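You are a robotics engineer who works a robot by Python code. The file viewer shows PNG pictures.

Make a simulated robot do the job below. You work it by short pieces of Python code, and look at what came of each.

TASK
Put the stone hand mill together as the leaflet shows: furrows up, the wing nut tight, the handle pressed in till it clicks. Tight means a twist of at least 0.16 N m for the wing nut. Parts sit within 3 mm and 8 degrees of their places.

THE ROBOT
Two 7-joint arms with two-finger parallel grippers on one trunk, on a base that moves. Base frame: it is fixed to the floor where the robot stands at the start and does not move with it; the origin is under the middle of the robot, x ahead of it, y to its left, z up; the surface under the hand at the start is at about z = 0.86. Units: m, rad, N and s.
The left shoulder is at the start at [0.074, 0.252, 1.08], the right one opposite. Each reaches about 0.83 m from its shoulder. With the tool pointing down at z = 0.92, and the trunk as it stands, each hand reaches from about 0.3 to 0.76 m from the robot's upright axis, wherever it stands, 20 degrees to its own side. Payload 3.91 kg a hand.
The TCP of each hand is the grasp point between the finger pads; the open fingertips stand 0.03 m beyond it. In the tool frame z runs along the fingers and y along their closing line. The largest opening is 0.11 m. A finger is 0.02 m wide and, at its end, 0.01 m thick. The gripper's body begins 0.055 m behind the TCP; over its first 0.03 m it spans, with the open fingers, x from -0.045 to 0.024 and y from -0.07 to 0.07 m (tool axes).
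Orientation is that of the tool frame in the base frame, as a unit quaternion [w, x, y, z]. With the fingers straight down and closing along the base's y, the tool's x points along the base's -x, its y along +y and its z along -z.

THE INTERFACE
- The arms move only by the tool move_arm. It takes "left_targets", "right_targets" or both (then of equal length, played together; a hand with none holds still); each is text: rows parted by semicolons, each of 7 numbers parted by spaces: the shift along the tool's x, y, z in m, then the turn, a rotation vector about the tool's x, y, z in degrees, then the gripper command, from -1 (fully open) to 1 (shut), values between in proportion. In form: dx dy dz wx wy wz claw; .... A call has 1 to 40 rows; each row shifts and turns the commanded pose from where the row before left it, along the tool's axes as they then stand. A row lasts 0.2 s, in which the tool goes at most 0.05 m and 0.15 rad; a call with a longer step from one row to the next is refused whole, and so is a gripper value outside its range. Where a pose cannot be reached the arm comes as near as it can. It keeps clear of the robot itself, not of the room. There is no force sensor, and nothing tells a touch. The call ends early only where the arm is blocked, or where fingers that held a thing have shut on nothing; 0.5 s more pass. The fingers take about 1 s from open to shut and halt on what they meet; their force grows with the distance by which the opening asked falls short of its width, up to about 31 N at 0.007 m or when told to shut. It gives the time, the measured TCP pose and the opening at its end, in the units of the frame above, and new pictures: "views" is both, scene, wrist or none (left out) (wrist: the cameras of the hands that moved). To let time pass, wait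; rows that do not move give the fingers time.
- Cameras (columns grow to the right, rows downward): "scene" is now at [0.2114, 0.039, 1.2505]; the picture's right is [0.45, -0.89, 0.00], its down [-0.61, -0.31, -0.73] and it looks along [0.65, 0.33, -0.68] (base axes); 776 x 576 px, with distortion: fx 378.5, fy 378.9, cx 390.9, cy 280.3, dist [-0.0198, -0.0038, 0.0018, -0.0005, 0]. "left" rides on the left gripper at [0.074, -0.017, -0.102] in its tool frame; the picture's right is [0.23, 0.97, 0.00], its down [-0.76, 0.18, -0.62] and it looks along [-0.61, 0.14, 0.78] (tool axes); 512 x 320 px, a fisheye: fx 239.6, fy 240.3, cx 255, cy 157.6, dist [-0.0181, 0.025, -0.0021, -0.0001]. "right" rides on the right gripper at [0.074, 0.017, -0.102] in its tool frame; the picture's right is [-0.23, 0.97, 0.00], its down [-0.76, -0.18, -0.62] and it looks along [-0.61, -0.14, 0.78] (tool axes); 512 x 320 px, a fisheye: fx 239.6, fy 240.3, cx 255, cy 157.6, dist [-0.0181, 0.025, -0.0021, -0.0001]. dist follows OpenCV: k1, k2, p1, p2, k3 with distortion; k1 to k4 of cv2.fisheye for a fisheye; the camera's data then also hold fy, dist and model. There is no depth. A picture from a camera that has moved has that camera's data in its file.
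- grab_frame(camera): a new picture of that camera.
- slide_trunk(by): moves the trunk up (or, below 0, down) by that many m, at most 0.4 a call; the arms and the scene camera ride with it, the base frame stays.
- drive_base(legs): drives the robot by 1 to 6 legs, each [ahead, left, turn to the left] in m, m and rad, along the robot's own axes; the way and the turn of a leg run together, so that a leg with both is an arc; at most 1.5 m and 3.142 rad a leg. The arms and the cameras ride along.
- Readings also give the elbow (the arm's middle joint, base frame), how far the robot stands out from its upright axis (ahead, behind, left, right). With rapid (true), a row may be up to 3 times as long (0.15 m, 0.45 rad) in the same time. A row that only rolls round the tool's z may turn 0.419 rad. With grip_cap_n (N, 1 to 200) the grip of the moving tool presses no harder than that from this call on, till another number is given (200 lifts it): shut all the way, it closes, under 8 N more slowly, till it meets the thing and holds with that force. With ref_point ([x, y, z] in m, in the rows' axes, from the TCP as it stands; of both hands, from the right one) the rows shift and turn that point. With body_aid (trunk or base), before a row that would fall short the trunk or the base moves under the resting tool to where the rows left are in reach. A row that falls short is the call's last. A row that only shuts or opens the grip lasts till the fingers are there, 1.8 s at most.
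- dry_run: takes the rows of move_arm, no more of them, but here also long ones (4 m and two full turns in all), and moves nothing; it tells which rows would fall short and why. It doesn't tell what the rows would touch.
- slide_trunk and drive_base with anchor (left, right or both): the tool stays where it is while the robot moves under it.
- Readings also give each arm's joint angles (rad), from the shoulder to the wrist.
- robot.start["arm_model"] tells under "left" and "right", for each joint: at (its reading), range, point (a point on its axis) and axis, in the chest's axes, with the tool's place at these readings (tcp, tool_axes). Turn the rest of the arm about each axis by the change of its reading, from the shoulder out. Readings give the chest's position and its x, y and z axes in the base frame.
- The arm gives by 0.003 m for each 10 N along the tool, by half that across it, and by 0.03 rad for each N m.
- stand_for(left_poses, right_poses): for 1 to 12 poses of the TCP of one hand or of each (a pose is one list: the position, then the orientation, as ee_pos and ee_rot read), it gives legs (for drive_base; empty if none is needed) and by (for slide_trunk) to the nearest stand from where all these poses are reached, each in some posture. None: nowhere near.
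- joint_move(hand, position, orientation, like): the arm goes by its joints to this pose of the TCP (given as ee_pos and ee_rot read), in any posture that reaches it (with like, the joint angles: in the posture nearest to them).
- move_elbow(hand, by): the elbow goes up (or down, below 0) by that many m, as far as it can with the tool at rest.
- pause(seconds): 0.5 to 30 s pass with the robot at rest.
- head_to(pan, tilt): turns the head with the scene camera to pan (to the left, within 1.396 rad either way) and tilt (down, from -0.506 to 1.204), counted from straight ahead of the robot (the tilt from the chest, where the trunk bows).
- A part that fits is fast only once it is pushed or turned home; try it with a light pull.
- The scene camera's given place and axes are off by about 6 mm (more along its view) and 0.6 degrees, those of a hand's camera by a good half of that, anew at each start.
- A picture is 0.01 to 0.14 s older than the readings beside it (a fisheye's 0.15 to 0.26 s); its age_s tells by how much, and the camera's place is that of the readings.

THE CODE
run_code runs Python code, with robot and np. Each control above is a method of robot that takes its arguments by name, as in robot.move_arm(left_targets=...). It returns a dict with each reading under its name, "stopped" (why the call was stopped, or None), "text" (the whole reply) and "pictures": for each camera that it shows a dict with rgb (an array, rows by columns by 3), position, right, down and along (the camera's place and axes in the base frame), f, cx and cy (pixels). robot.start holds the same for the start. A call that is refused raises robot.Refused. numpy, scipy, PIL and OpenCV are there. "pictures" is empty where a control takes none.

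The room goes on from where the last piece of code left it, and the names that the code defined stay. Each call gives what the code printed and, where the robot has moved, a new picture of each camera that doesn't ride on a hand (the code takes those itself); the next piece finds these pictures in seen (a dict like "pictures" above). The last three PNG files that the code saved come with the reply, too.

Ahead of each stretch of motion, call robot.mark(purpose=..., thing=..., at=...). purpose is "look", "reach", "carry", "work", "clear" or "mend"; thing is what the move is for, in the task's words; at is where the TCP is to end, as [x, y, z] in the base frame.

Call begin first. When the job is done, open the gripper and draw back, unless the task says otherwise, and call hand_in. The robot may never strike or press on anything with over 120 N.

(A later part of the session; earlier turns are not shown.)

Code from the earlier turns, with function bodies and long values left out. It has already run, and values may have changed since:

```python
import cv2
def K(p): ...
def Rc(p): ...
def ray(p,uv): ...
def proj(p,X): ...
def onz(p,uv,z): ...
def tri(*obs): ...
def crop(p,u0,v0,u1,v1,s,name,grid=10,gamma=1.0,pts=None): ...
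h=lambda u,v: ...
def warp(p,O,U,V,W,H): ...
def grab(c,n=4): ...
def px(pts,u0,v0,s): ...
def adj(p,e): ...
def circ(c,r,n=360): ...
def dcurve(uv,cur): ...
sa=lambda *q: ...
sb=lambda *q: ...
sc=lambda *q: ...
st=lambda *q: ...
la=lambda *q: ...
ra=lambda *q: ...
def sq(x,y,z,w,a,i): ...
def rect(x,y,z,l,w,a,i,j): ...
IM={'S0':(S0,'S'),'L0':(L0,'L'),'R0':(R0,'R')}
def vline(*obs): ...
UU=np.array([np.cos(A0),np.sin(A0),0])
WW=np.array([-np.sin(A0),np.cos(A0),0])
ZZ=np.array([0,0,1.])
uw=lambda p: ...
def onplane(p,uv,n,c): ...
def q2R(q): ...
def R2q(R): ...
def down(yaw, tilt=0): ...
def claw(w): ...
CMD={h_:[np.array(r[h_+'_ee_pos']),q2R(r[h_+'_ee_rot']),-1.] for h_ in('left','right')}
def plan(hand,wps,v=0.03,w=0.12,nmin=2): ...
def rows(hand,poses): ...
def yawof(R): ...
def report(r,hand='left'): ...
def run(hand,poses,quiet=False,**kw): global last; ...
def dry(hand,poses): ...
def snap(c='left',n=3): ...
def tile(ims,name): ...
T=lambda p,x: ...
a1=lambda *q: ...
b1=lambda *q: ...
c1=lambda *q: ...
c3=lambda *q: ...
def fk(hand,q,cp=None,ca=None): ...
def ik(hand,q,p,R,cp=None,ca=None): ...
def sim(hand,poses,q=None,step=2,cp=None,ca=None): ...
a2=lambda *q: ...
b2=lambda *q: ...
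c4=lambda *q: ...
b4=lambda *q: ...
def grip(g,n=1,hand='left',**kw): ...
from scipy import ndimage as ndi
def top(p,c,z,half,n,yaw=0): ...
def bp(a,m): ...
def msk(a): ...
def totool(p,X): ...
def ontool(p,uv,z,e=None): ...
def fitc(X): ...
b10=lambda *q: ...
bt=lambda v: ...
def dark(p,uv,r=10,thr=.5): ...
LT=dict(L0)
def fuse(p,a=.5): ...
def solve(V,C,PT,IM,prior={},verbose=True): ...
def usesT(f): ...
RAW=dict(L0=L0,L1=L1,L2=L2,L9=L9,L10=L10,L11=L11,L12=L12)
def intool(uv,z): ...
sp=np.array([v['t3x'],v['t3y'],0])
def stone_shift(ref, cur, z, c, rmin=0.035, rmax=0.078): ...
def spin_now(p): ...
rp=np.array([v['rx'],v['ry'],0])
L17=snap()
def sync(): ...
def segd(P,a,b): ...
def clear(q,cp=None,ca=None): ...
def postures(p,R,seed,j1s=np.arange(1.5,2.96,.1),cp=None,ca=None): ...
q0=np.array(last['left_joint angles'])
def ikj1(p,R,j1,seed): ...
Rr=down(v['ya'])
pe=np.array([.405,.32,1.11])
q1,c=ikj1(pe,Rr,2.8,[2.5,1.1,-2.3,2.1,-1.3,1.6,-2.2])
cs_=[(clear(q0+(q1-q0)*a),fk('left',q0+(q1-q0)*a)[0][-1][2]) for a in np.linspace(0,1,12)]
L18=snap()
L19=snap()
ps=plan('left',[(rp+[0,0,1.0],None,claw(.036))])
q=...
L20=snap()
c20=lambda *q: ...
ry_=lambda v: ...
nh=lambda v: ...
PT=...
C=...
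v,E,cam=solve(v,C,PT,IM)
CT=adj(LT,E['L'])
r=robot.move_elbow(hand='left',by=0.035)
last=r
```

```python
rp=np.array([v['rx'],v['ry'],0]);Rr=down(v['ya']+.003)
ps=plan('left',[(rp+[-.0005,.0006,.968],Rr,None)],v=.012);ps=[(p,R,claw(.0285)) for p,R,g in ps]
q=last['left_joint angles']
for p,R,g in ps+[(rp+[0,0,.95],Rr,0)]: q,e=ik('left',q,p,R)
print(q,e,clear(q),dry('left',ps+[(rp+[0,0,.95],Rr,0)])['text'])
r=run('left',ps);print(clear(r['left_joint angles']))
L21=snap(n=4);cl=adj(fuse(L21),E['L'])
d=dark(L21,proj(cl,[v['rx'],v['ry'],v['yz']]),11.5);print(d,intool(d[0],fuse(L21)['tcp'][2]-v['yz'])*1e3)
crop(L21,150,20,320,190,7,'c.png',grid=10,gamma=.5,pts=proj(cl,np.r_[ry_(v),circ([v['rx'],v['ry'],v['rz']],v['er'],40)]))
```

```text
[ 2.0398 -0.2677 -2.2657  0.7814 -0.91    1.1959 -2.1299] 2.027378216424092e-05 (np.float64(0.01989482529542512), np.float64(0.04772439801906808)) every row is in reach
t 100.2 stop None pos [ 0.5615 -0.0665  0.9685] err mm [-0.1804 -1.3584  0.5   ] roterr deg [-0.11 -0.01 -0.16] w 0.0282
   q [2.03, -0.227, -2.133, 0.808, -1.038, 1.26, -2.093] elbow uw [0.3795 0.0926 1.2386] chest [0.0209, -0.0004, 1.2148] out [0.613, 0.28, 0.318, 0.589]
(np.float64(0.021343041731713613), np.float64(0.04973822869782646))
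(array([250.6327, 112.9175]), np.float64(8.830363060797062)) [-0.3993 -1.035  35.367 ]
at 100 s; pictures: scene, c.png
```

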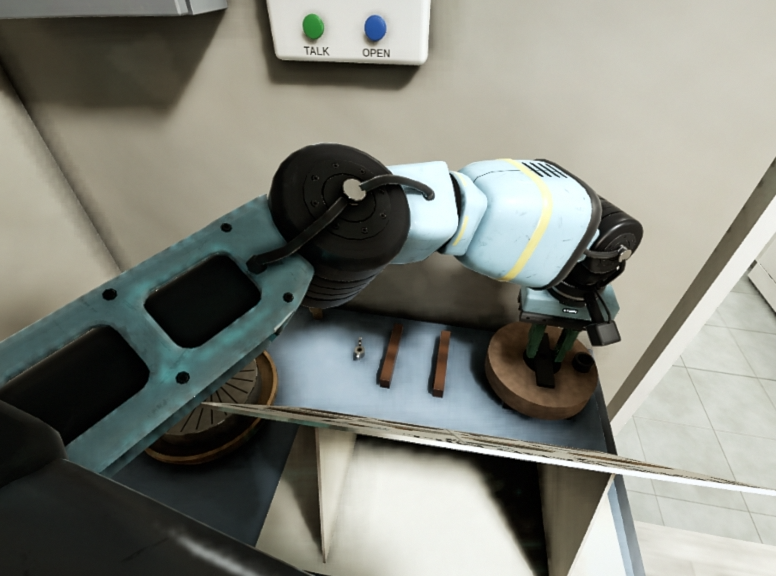

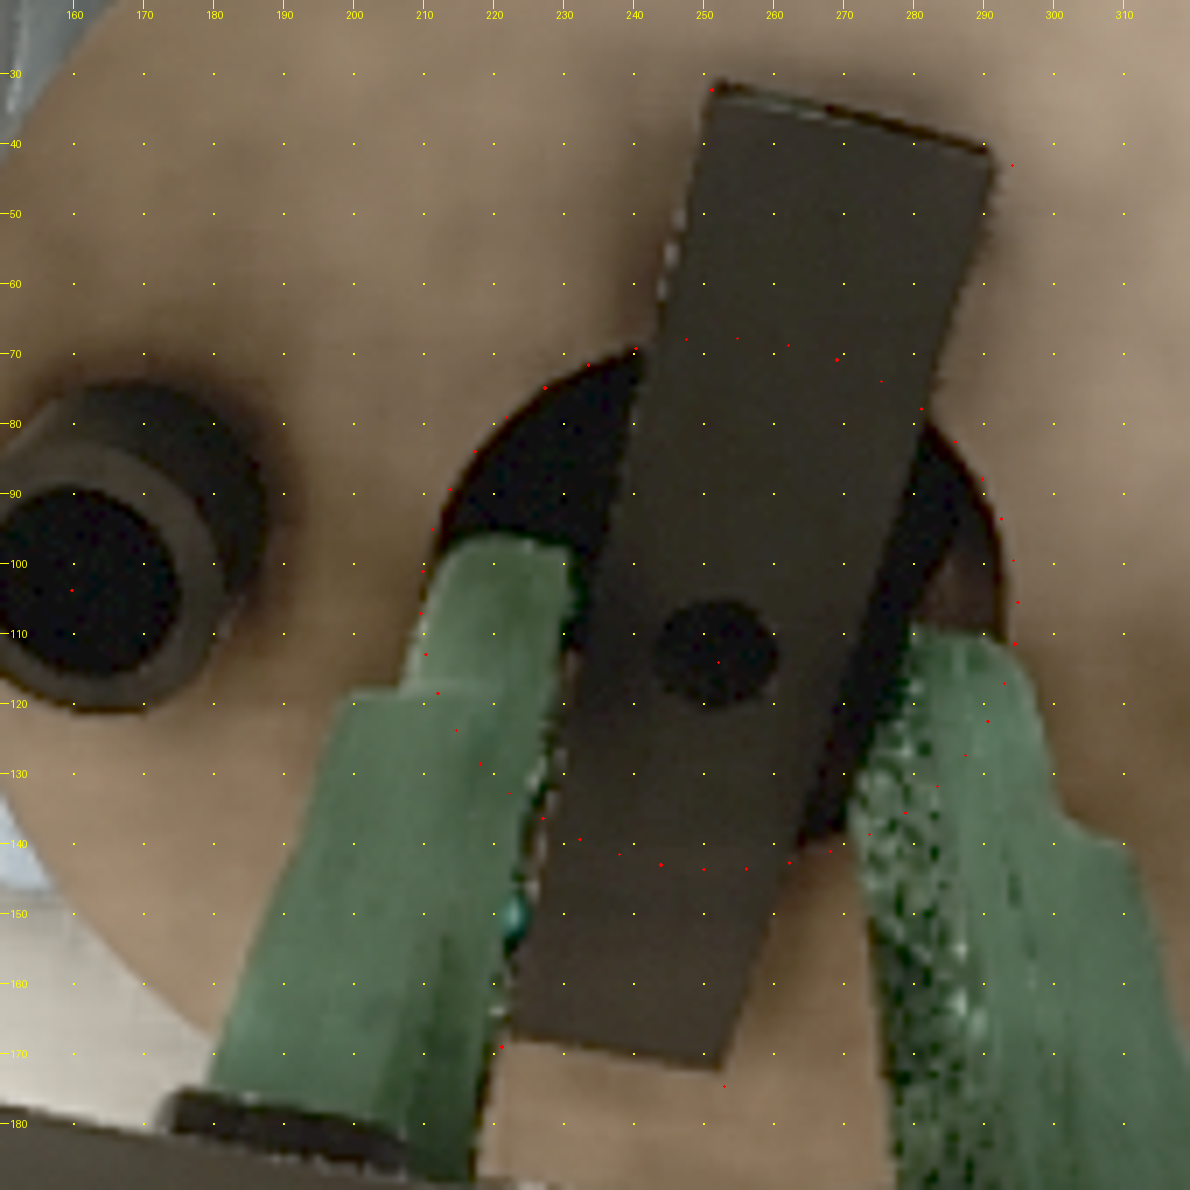

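```python
p0=CMD['left'][0].copy();dxy=Rr.apply([-.0011,-.0009,0])
r=run('left',plan('left',[(p0+dxy+[0,0,-.004],None,None),(p0+dxy+[0,0,-.018],None,None)],v=.005));print(clear(r['left_joint angles']))
if r['left_ee_pos'][2]-CMD['left'][0][2]<.0025:
    r=grip(1)
L22=snap(n=4);cl=adj(fuse(L22),E['L'])
d22=dark(L22,proj(cl,[v['rx'],v['ry'],v['yz']]),12.5);print(d22,intool(d22[0],fuse(L22)['tcp'][2]-v['yz'])*1e3)
crop(L22,125,20,325,200,7,'c.png',grid=10,gamma=.5,pts=proj(cl,np.r_[ry_(v),circ([v['rx'],v['ry'],v['rz']],v['er'],40)]))
```

```text
t 101.6 stop None pos [ 0.562  -0.0649  0.9514] err mm [-0.8988  0.9734  1.4   ] roterr deg [-0.11 -0.01 -0.16] w 0.0282
   q [1.969, -0.225, -2.08, 0.775, -1.124, 1.271, -2.089] elbow uw [0.38   0.0934 1.219 ] chest [0.0207, -0.0003, 1.2147] out [0.614, 0.28, 0.318, 0.589]
(np.float64(0.009406082296115129), np.float64(0.048022073547243804))
t 102.2 stop None pos [ 0.562  -0.0648  0.9511] err mm [-0.8988  1.0734  1.1   ] roterr deg [ 0.    0.   -0.16] w 0.0238
   q [1.967, -0.229, -2.08, 0.77, -1.124, 1.272, -2.091] elbow uw [0.3799 0.0928 1.2195] chest [0.0205, 0.0001, 1.2147] out [0.614, 0.28, 0.318, 0.588]
(array([252.0723, 126.892 ]), np.float64(10.3340682605962)) [-0.1787 -0.0551 18.5918]
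at 102 s; pictures: scene, c.png
```

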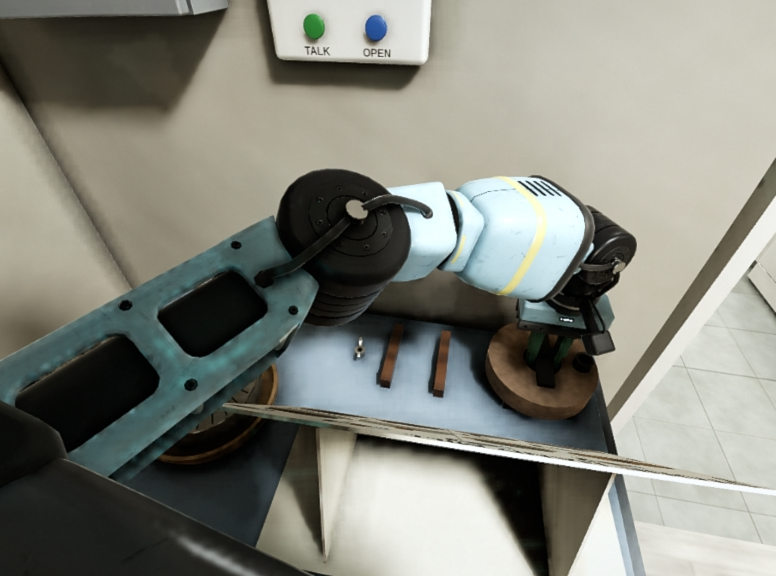

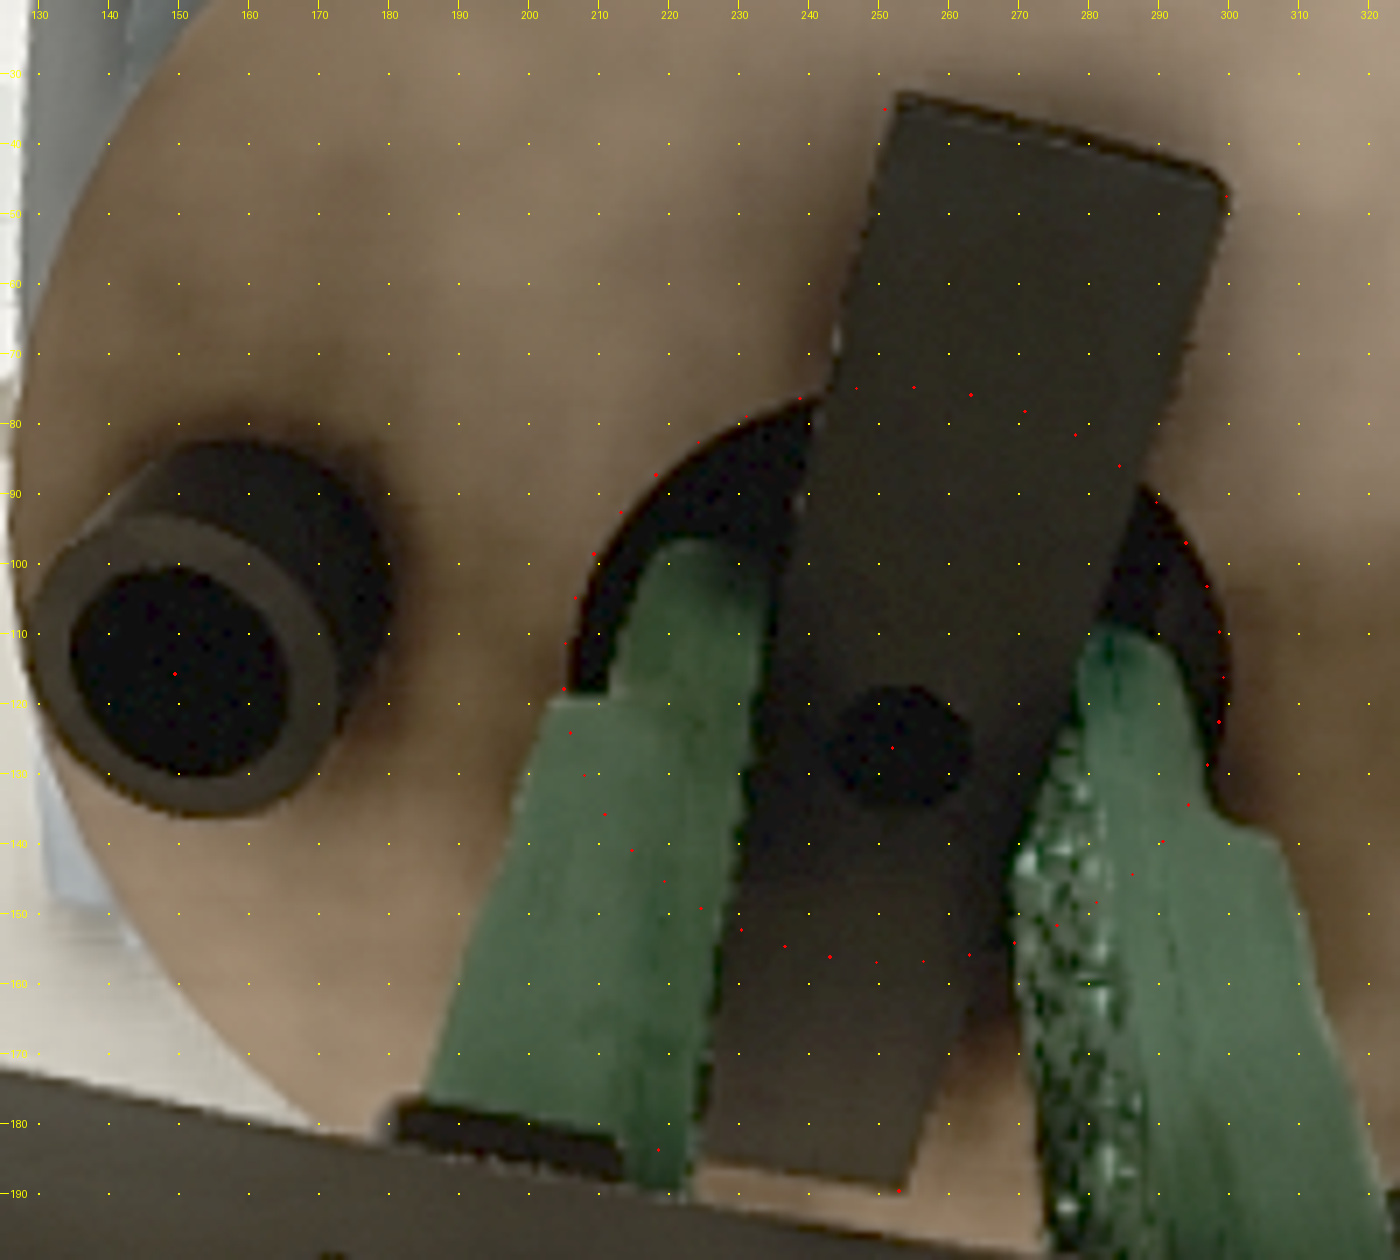

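```python
robot.mark(purpose='carry',thing='runner stone',at=[sp[0],sp[1],.98])
p0=CMD['left'][0].copy()
r=run('left',plan('left',[(p0+[0,0,.025],None,None)],v=.007));print(clear(r['left_joint angles']))
L23=snap(n=3)
crop(L23,125,20,325,200,7,'c.png',grid=10,gamma=.5,pts=proj(cl,np.r_[ry_(v),circ([v['rx'],v['ry'],v['rz']],v['er'],40)]))
```

```text
t 103.7 stop None pos [ 0.5627 -0.0663  0.9742] err mm [-0.1988 -0.4266 -0.8   ] roterr deg [-0.11 -0.01 -0.16] w 0.0238
   q [2.014, -0.211, -2.058, 0.806, -1.115, 1.299, -2.077] elbow uw [0.3808 0.0972 1.2339] chest [0.0227, -0.0012, 1.2156] out [0.614, 0.28, 0.317, 0.589]
(np.float64(0.01963564634451344), np.float64(0.047265306226567716))
at 104 s; pictures: scene, c.png
```

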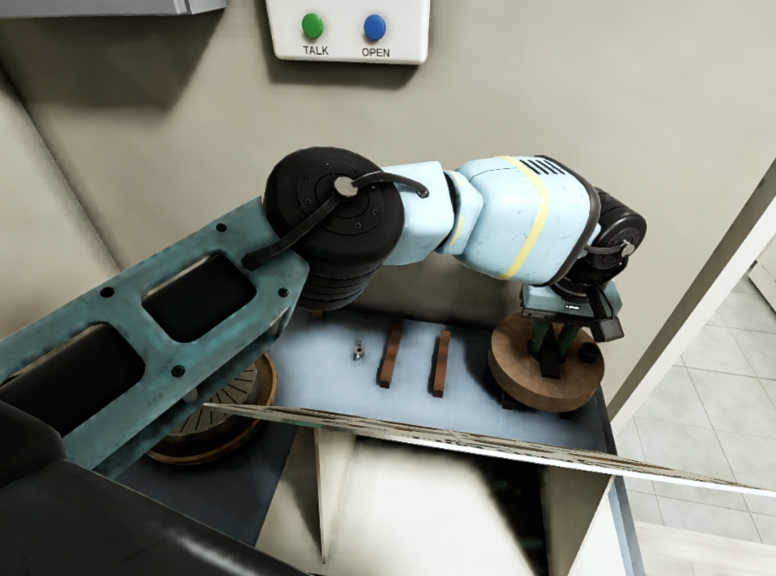

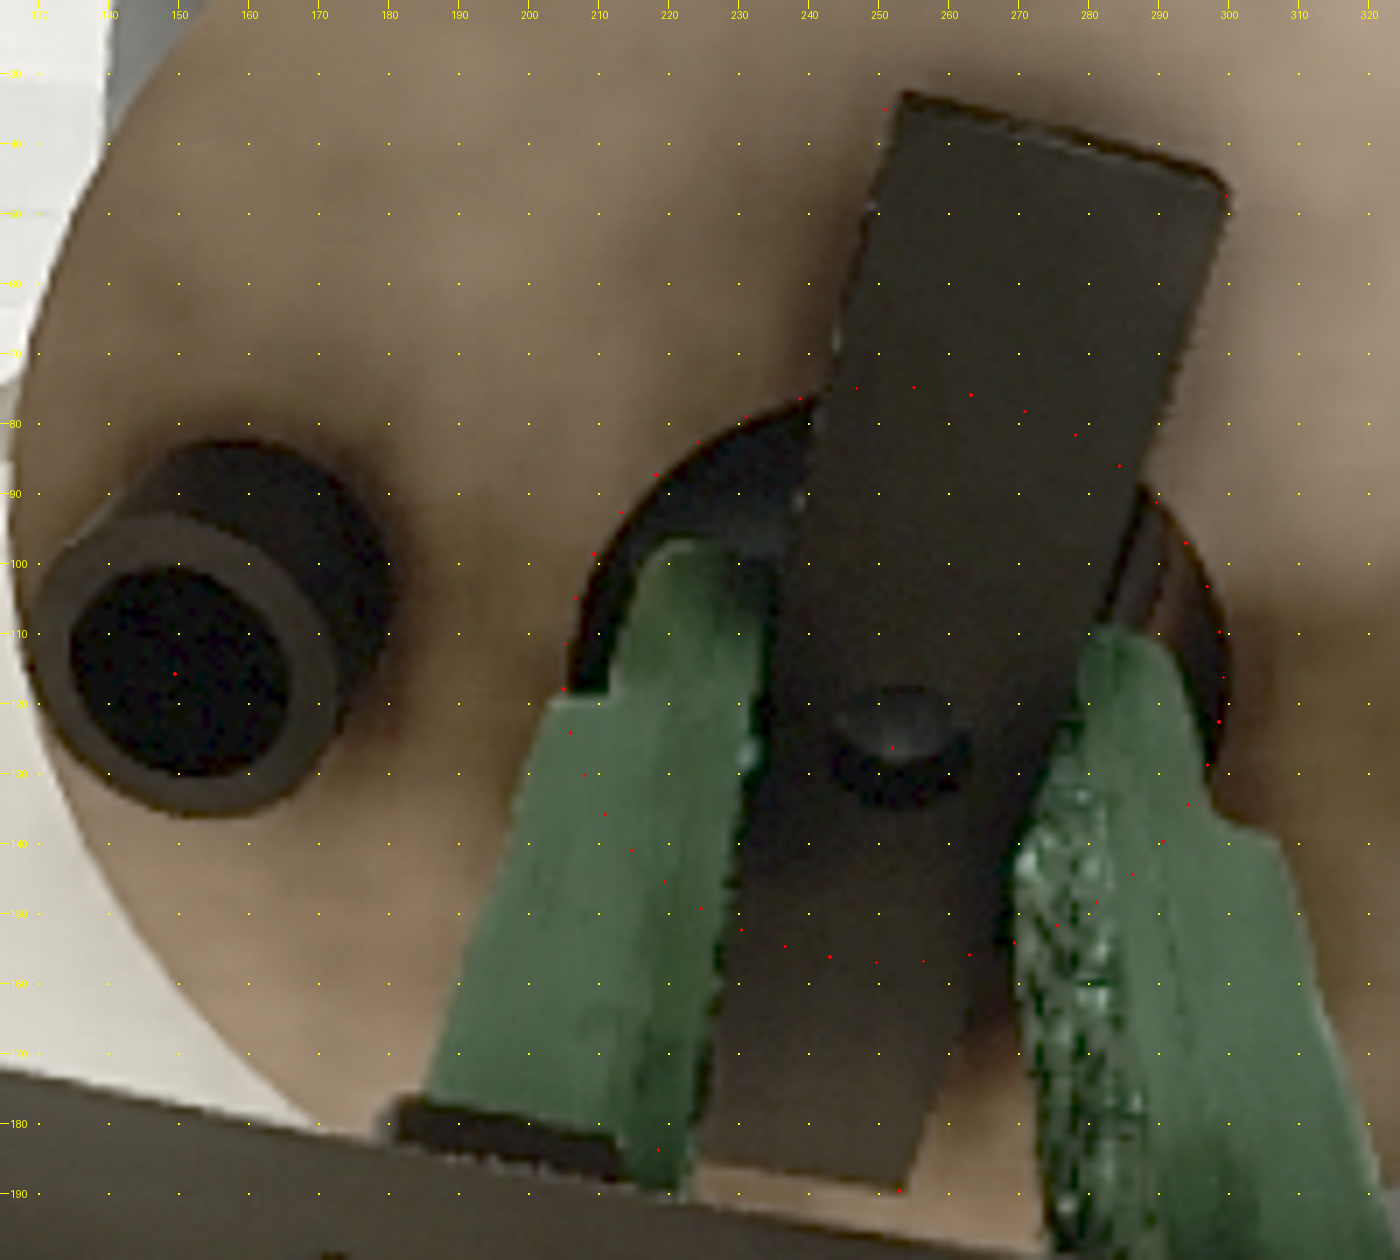

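```python
W=lambda u,w,z:u*UU+w*WW+z*ZZ
sp=np.array([v['t3x'],v['t3y'],0]);hole=intool((253,126.2),.0192);print(hole)
goal=sp-Rr.apply([hole[0],hole[1],0])
ps=plan('left',[(W(.53,-.115,1.04),None,None),(W(.50,.14,1.062),None,None),(W(.46,.27,1.062),None,None),(goal+[0,-.001,1.058],None,None)],v=.028)
q=last['left_joint angles']
for p,R,g in ps:
    q,e=ik('left',q,p,R);print('(%.2f %.3f)'%(q[0],clear(q)[0]),end='')
t=dry('left',ps)['text'];print(len(ps),t)
if t=='every row is in reach':
    r=run('left',ps)
    r=robot.head_to(pan=0.85,tilt=0.80);last=r
    L24=snap(n=3);S21=snap('scene');cl=adj(fuse(L24),E['L']);cs=adj(S21,E['S'])
    print(goal)
    crop(L24,0,0,512,320,3,'a.png',grid=20,gamma=.6,pts=proj(cl,[[v['nx'],v['ny'],v['nz']]]))
    u,w_=proj(cs,sp+[0,0,.95]).astype(int)
    crop(S21,u-90,w_-110,u+90,w_+100,6,'c.png',gamma=.6,pts=proj(cs,circ([v['t3x'],v['t3y'],v['tz']],v['tr'],60)))
```

```text
[0.     0.0004 0.0192]
(2.02 0.021)(2.05 0.026)(2.08 0.034)(2.13 0.043)(2.18 0.051)(2.21 0.057)(2.24 0.064)(2.27 0.071)(2.29 0.079)(2.32 0.087)(2.35 0.095)(2.37 0.103)(2.40 0.110)(2.42 0.113)(2.44 0.109)(2.47 0.103)(2.50 0.097)(2.53 0.092)(2.57 0.093)(2.60 0.097)(2.64 0.103)(2.66 0.109)(2.68 0.115)(2.69 0.119)(2.70 0.119)25 every row is in reach
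t 109.7 stop None pos [0.3582 0.3982 1.0562] err mm [ 0.035  -0.7654 -1.8   ] roterr deg [-0.11 -0.01 -0.16] w 0.0238
   q [2.489, 1.436, -2.075, 2.178, -1.459, 1.6, -2.276] elbow uw [0.1992 0.5523 1.2341] chest [0.021, 0.0019, 1.2137] out [0.476, 0.28, 0.65, 0.588]
[0.3582 0.4    0.    ]
at 111 s; pictures: scene, a.png, c.png
```

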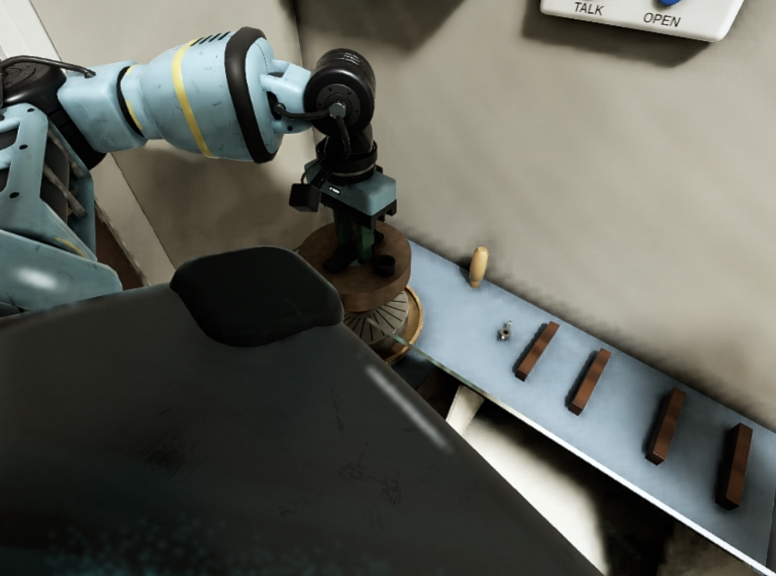

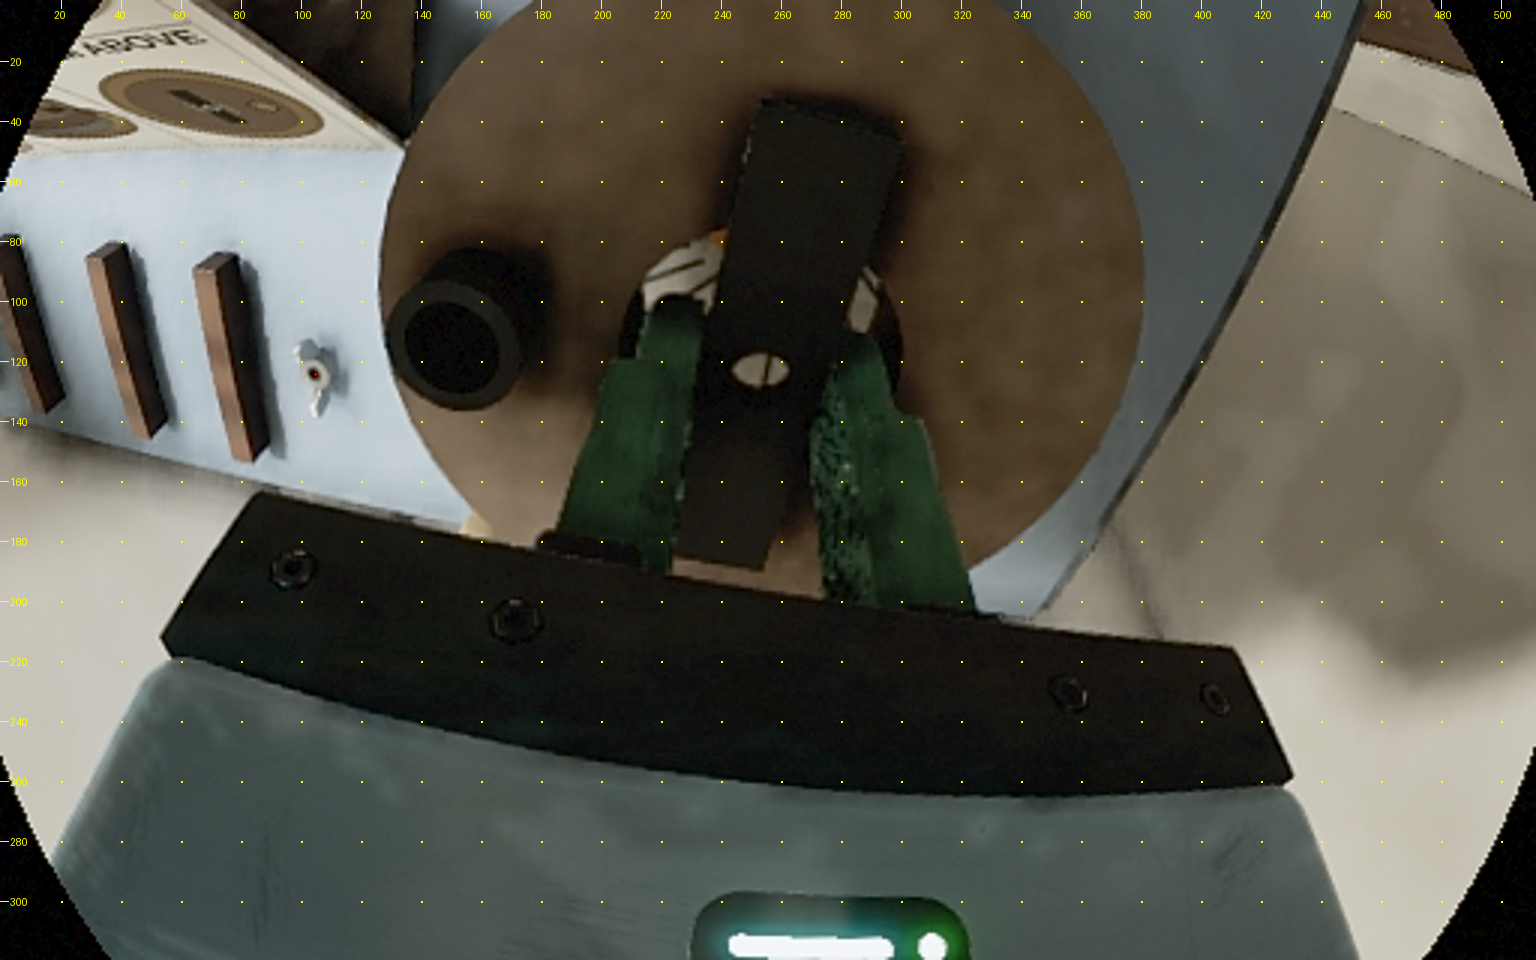

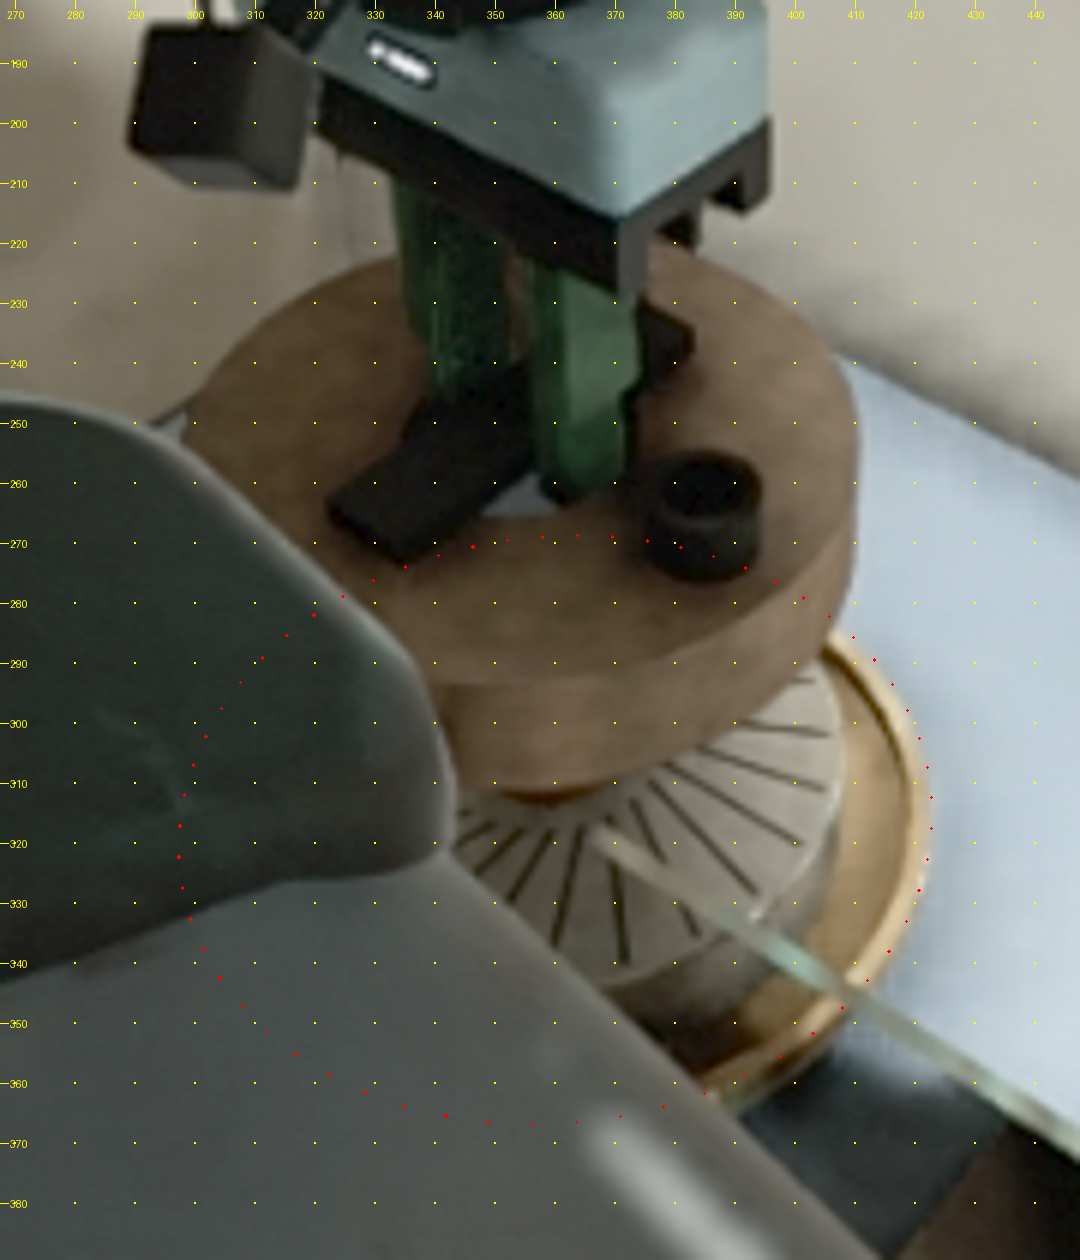

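```python
from scipy.optimize import minimize
c17=adj(fuse(L17),E['L']);sp17=onz(c17,(250.4,116.2),v['sz']);print(sp17)
def reg_eye(p):
    a=p['rgb'].astype(float);g=a.sum(2);yy,xx=np.mgrid[:320,:512]
    m=(np.hypot((xx-253)/46,(yy-116)/40)<1)&(g>g[60:140,205:300].max()*.5)&(a[...,2]>.72*a[...,0])&(a[...,1]<1.05*a[...,0])
    m=ndi.binary_erosion(ndi.binary_closing(m,iterations=3),iterations=2)
    q=fuse(p);cl=adj(q,E['L']);X=onz(cl,np.c_[xx[m],yy[m]],bt(v));A=np.log(g[m]+20);A=(A-A.mean())/A.std();G=np.log(L17['rgb'].astype(float).sum(2)+20)
    def f(x):
        uv=proj(c17,X-[x[0]*1e-3,x[1]*1e-3,0]);B=ndi.map_coordinates(G,uv[:,::-1].T,order=1);return -np.mean(A*(B-B.mean())/B.std())
    b=min((f([i,j]),i,j) for i in np.arange(-5,5.1,.25) for j in np.arange(-5,5.1,.25))
    S=totool(q,sp17+[b[1]*1e-3,b[2]*1e-3,0]);print(m.sum(),b,'spindle in tool',S*1e3);return S
S=reg_eye(L24)
p0=CMD['left'][0].copy();d=Rr.apply([S[0]-hole[0],S[1]-hole[1],0]);d0=goal-fuse(L24)['tcp'];d0[2]=0;print(d,d0)
d=(d+d0)/2
r=run('left',plan('left',[(p0+d+[0,0,-.015],None,None),(p0+d+[0,0,-.0465],None,None)],v=.01))
L25=snap(n=6);S=reg_eye(L25);cl=adj(fuse(L25),E['L'])
tile([crop(L25,200,65,305,150,8,None,gamma=.45),crop(L25,232,105,275,145,16,None,gamma=.45,pts=proj(CT,np.r_[circ(S,.004,24),circ(hole,.0055,30)]))],'a.png')
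```

```text
[0.359  0.3996 0.9791]
62 (np.float64(-0.46447102494253023), np.float64(-4.25), np.float64(5.0)) spindle in tool [ 1.8118  7.1184 78.1408]
[-0.0027  0.0064  0.    ] [0.0007 0.0021 0.    ]
t 112.7 stop None pos [0.3575 0.4036 1.0102] err mm [ 0.3622  0.4271 -1.3   ] roterr deg [-0.11 -0.01 -0.16] w 0.0238
   q [2.384, 1.456, -2.115, 2.182, -1.559, 1.496, -2.29] elbow uw [0.1949 0.5573 1.2247] chest [0.021, 0.002, 1.2137] out [0.476, 0.28, 0.651, 0.588]
code46:8: RuntimeWarning: Mean of empty slice.
  q=fuse(p);cl=adj(q,E['L']);X=onz(cl,np.c_[xx[m],yy[m]],bt(v));A=np.log(g[m]+20);A=(A-A.mean())/A.std();G=np.log(L17['rgb'].astype(float).sum(2)+20)
numpy/_core/_methods.py:144: RuntimeWarning: invalid value encountered in scalar divide
  ret = ret.dtype.type(ret / rcount)
numpy/_core/_methods.py:222: RuntimeWarning: Degrees of freedom <= 0 for slice
  ret = _var(a, axis=axis, dtype=dtype, out=out, ddof=ddof,
numpy/_core/_methods.py:180: RuntimeWarning: invalid value encountered in divide
  arrmean = um.true_divide(arrmean, div, out=arrmean,
numpy/_core/_methods.py:214: RuntimeWarning: invalid value encountered in scalar divide
  ret = ret.dtype.type(ret / rcount)
code46:10: RuntimeWarning: Mean of empty slice.
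  uv=proj(c17,X-[x[0]*1e-3,x[1]*1e-3,0]);B=ndi.map_coordinates(G,uv[:,::-1].T,order=1);return -np.mean(A*(B-B.mean())/B.std())
numpy/_core/fromnumeric.py:3860: RuntimeWarning: Mean of empty slice.
  return _methods._mean(a, axis=axis, dtype=dtype,
0 (np.float64(nan), np.float64(-5.0), np.float64(-5.0)) spindle in tool [ 4.6979 -7.4869 31.3856]
at 113 s; pictures: scene, a.png
```

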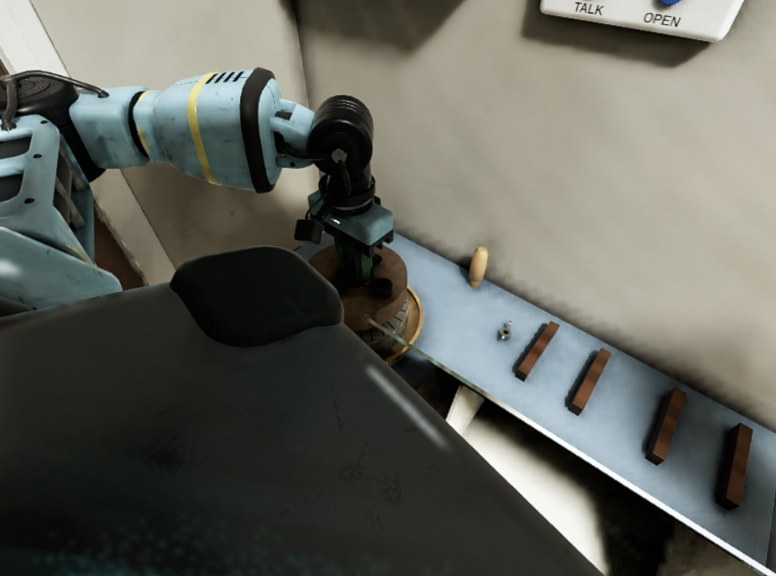

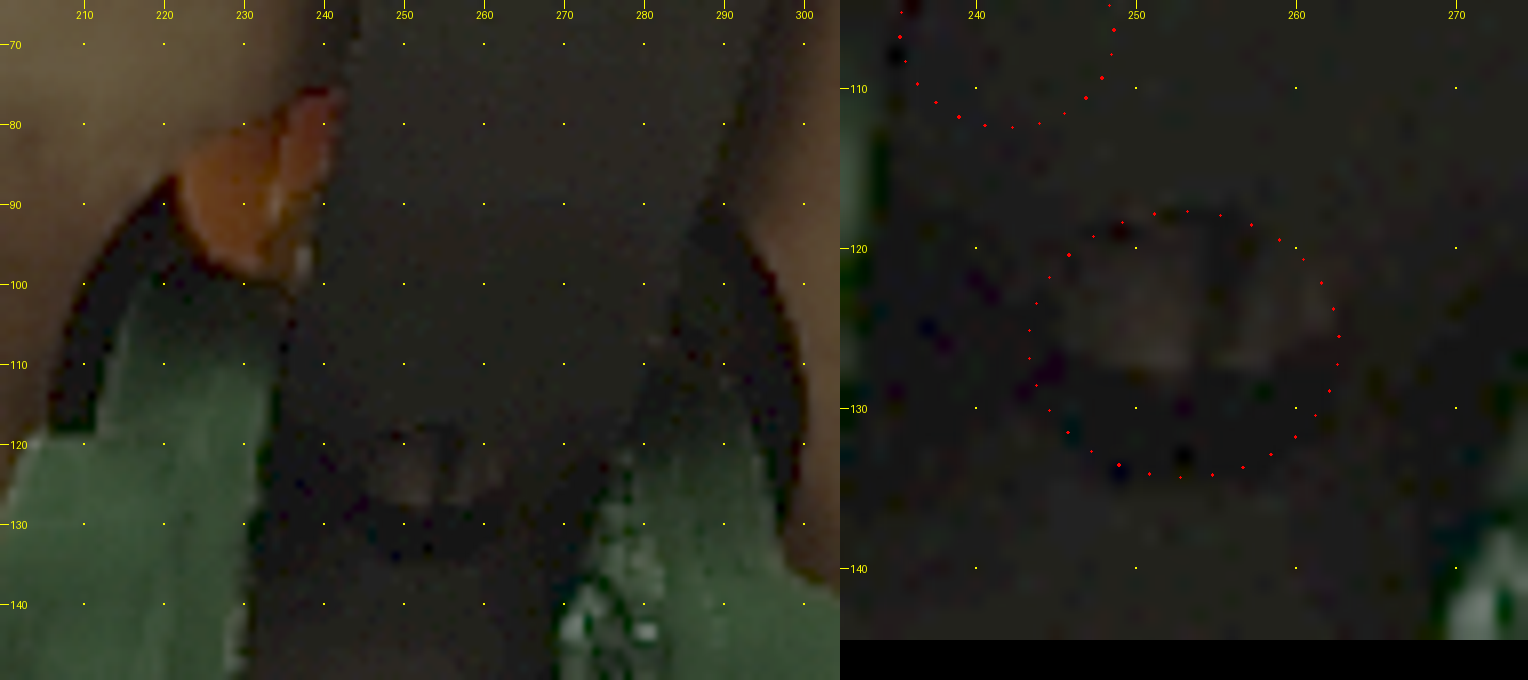

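```python
def pose_vs(ref,cur,pts,rad=7):
    # apparent shift (3D) of static table points in cur against ref
    cr=adj(fuse(ref),E['L']);cc=adj(fuse(cur),E['L']);obs=[]
    for X in pts:
        A=top(cr,X,X[2],.012,48).astype(np.float32).sum(2);B=top(cc,X,X[2],.018,72).astype(np.float32).sum(2)
        m=cv2.matchTemplate(B,A,cv2.TM_CCOEFF_NORMED);i,j=np.unravel_index(m.argmax(),m.shape);obs.append([-(i-12)*.5,-(j-12)*.5,m.max()])
    return np.array(obs)
pts=[np.array([v['nx'],v['ny'],v['nz']]),onz(c17,(115,59),v['zt']),onz(c17,(44,102),.891),onz(c17,(66,169),.891)]
for p in (L24,L25): print(pose_vs(L17,p,pts))
q=fuse(L25);print(q['tcp'],totool(q,sp17)*1e3,totool(q,sp+[0,0,v['sz']])*1e3)
ov=lambda c:proj(c,np.r_[circ([sp17[0],sp17[1],bt(v)+.003],.022,50),circ([sp17[0],sp17[1],bt(v)+.0345],.011,30),circ(sp17,.004,20)])
tile([crop(L25,205,50,300,140,8,None,gamma=.45,pts=ov(cl)),crop(L17,205,50,300,140,8,None,gamma=.7,pts=ov(c17))],'a.png')
```

```text
[[-1.      0.5     0.9129]
 [-5.     -6.      0.7908]
 [-0.5     0.5     0.9914]
 [ 0.      0.      0.9038]]
[[ 0.5    -0.5     0.9518]
 [ 1.5     0.5     0.9537]
 [ 0.5    -0.5     0.9893]
 [ 1.     -0.5     0.9801]]
[0.3576 0.4027 1.0105] [-0.9551 -3.2392 31.3784] [-0.1838 -2.3418 31.3773]
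at 113 s; pictures: a.png
```

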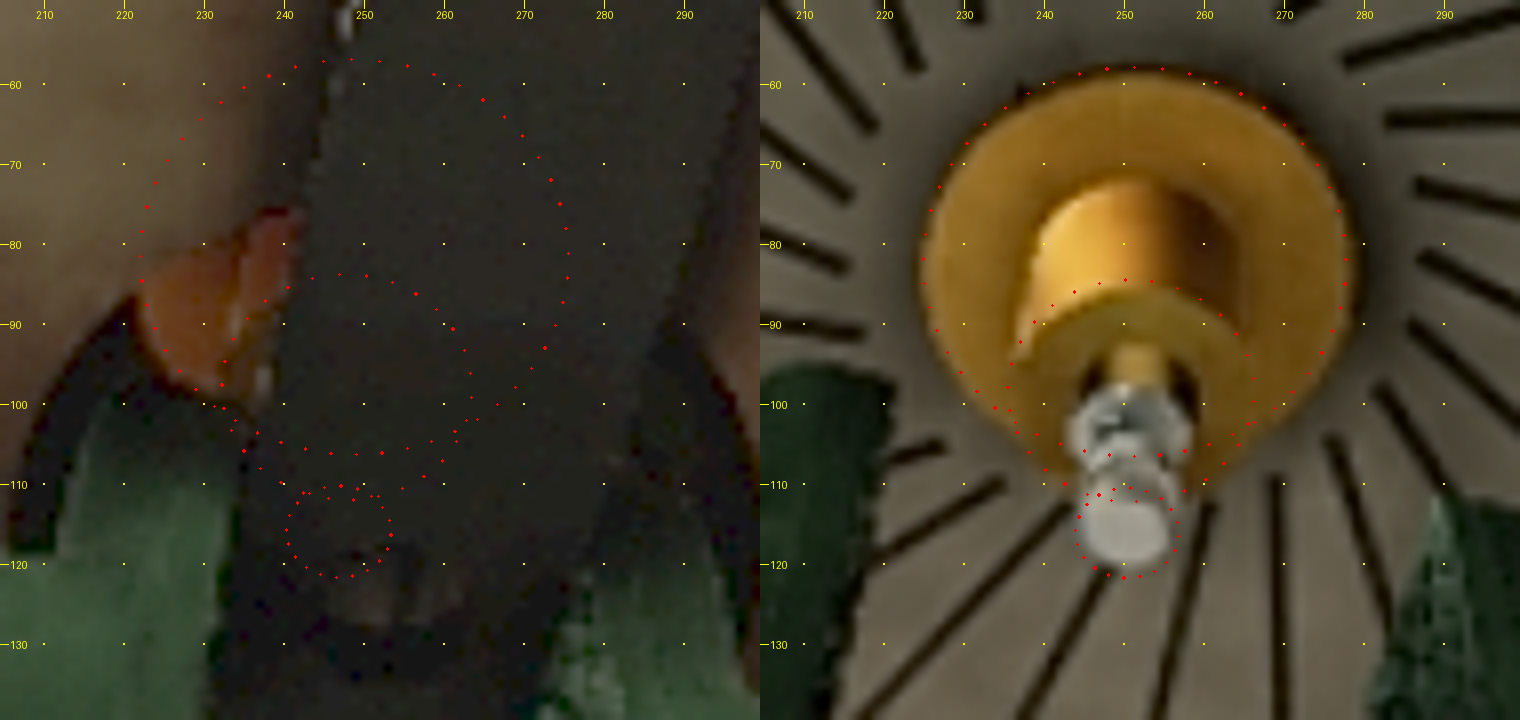

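```python
p0=CMD['left'][0].copy();d=Rr.apply([-.001,-.0037,0])
r=run('left',plan('left',[(p0+d+[0,0,-.002],None,None),(p0+d+[0,0,-.013],None,None)],v=.004))
L26=snap(n=5);cl=adj(fuse(L26),E['L']);print(totool(fuse(L26),sp17)*1e3)
tile([crop(L26,205,65,300,155,8,None,gamma=.45),crop(L26,232,105,275,145,16,None,gamma=.45,pts=proj(CT,circ(hole,.0055,30)))],'a.png')
```

```text
t 113.9 stop None pos [0.359  0.3993 0.9982] err mm [ 0.3387 -0.356  -0.3   ] roterr deg [-0.11 -0.01 -0.16] w 0.0238
   q [2.351, 1.438, -2.126, 2.178, -1.58, 1.456, -2.276] elbow uw [0.2027 0.5537 1.2231] chest [0.0211, 0.0019, 1.2137] out [0.476, 0.28, 0.65, 0.588]
[ 0.4256  0.0906 19.3642]
at 114 s; pictures: scene, a.png
```

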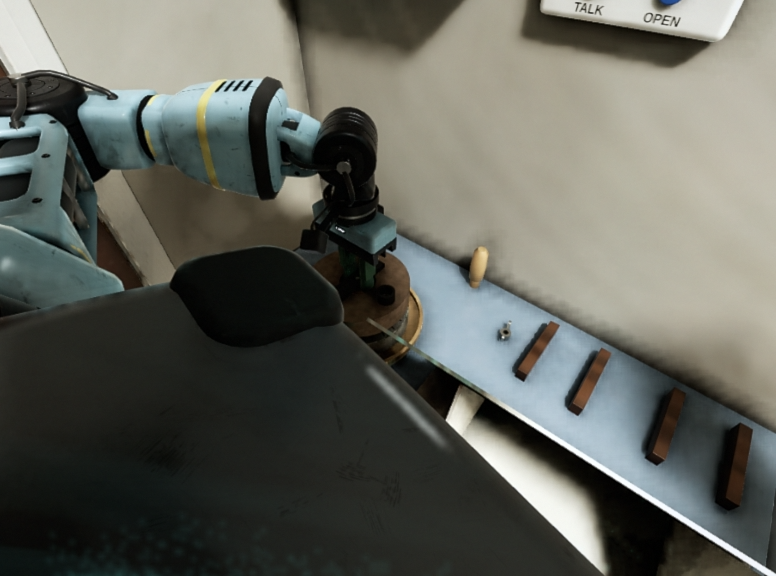

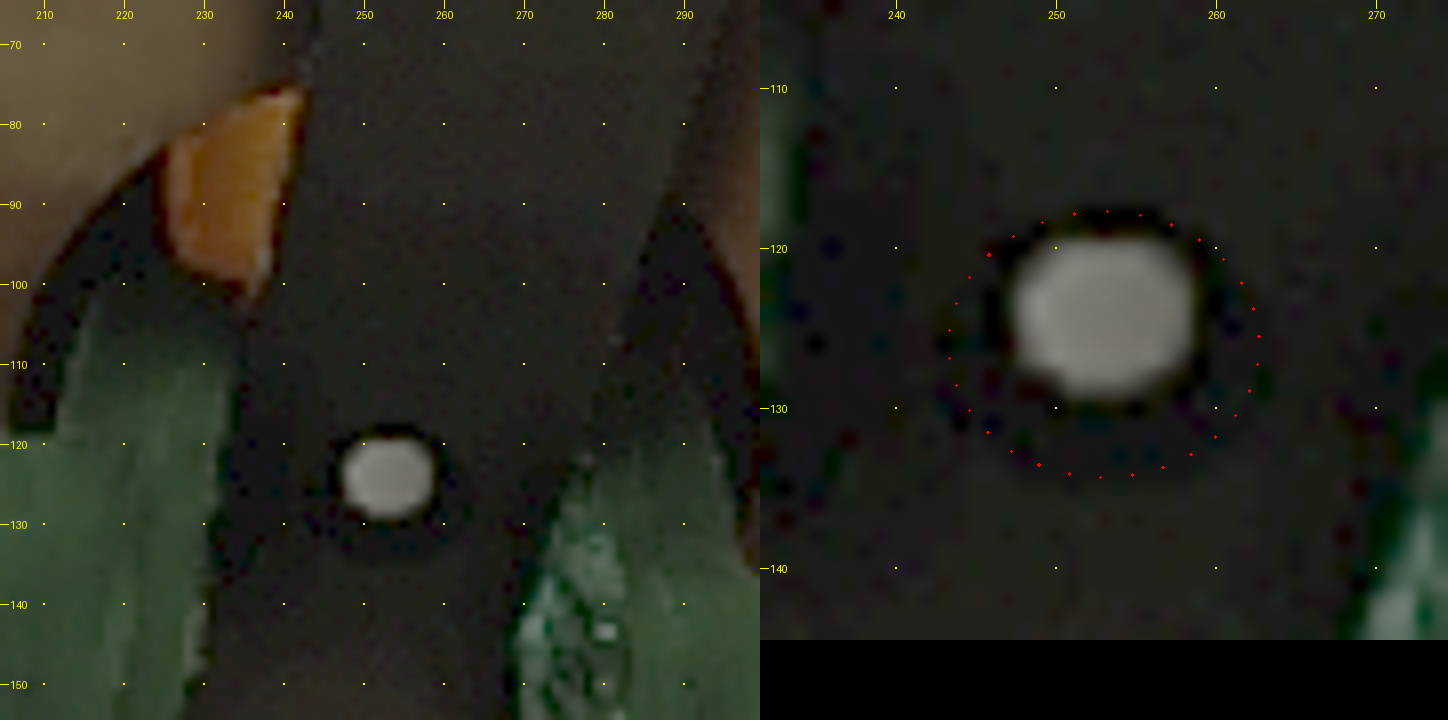

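```python
p0=CMD['left'][0].copy()
r=run('left',plan('left',[([p0[0]-.0004,p0[1],.9775],None,None)],v=.005))
L27=snap(n=5);S22=snap('scene');cl=adj(fuse(L27),E['L']);print(fuse(L27)['tcp'],totool(fuse(L27),sp17)*1e3)
crop(L27,0,0,512,320,3,'b.png',grid=20,gamma=.5)
tile([crop(L27,205,85,300,175,8,None,gamma=.45,pts=proj(CT,circ(hole,.0055,30))),crop(S22,320,250,440,380,6,None,gamma=.5)],'a.png')
```

```text
t 115.3 stop None pos [0.3575 0.3988 0.9793] err mm [-0.7613 -0.856   1.8   ] roterr deg [ 0.01 -0.11 -0.16] w 0.0238
   q [2.306, 1.433, -2.142, 2.173, -1.618, 1.407, -2.272] elbow uw [0.2058 0.5537 1.2222] chest [0.0206, 0.0018, 1.2139] out [0.476, 0.28, 0.65, 0.588]
[0.3573 0.4    0.98  ] [-1.6045 -0.6469  0.905 ]
at 115 s; pictures: scene, b.png, a.png
```

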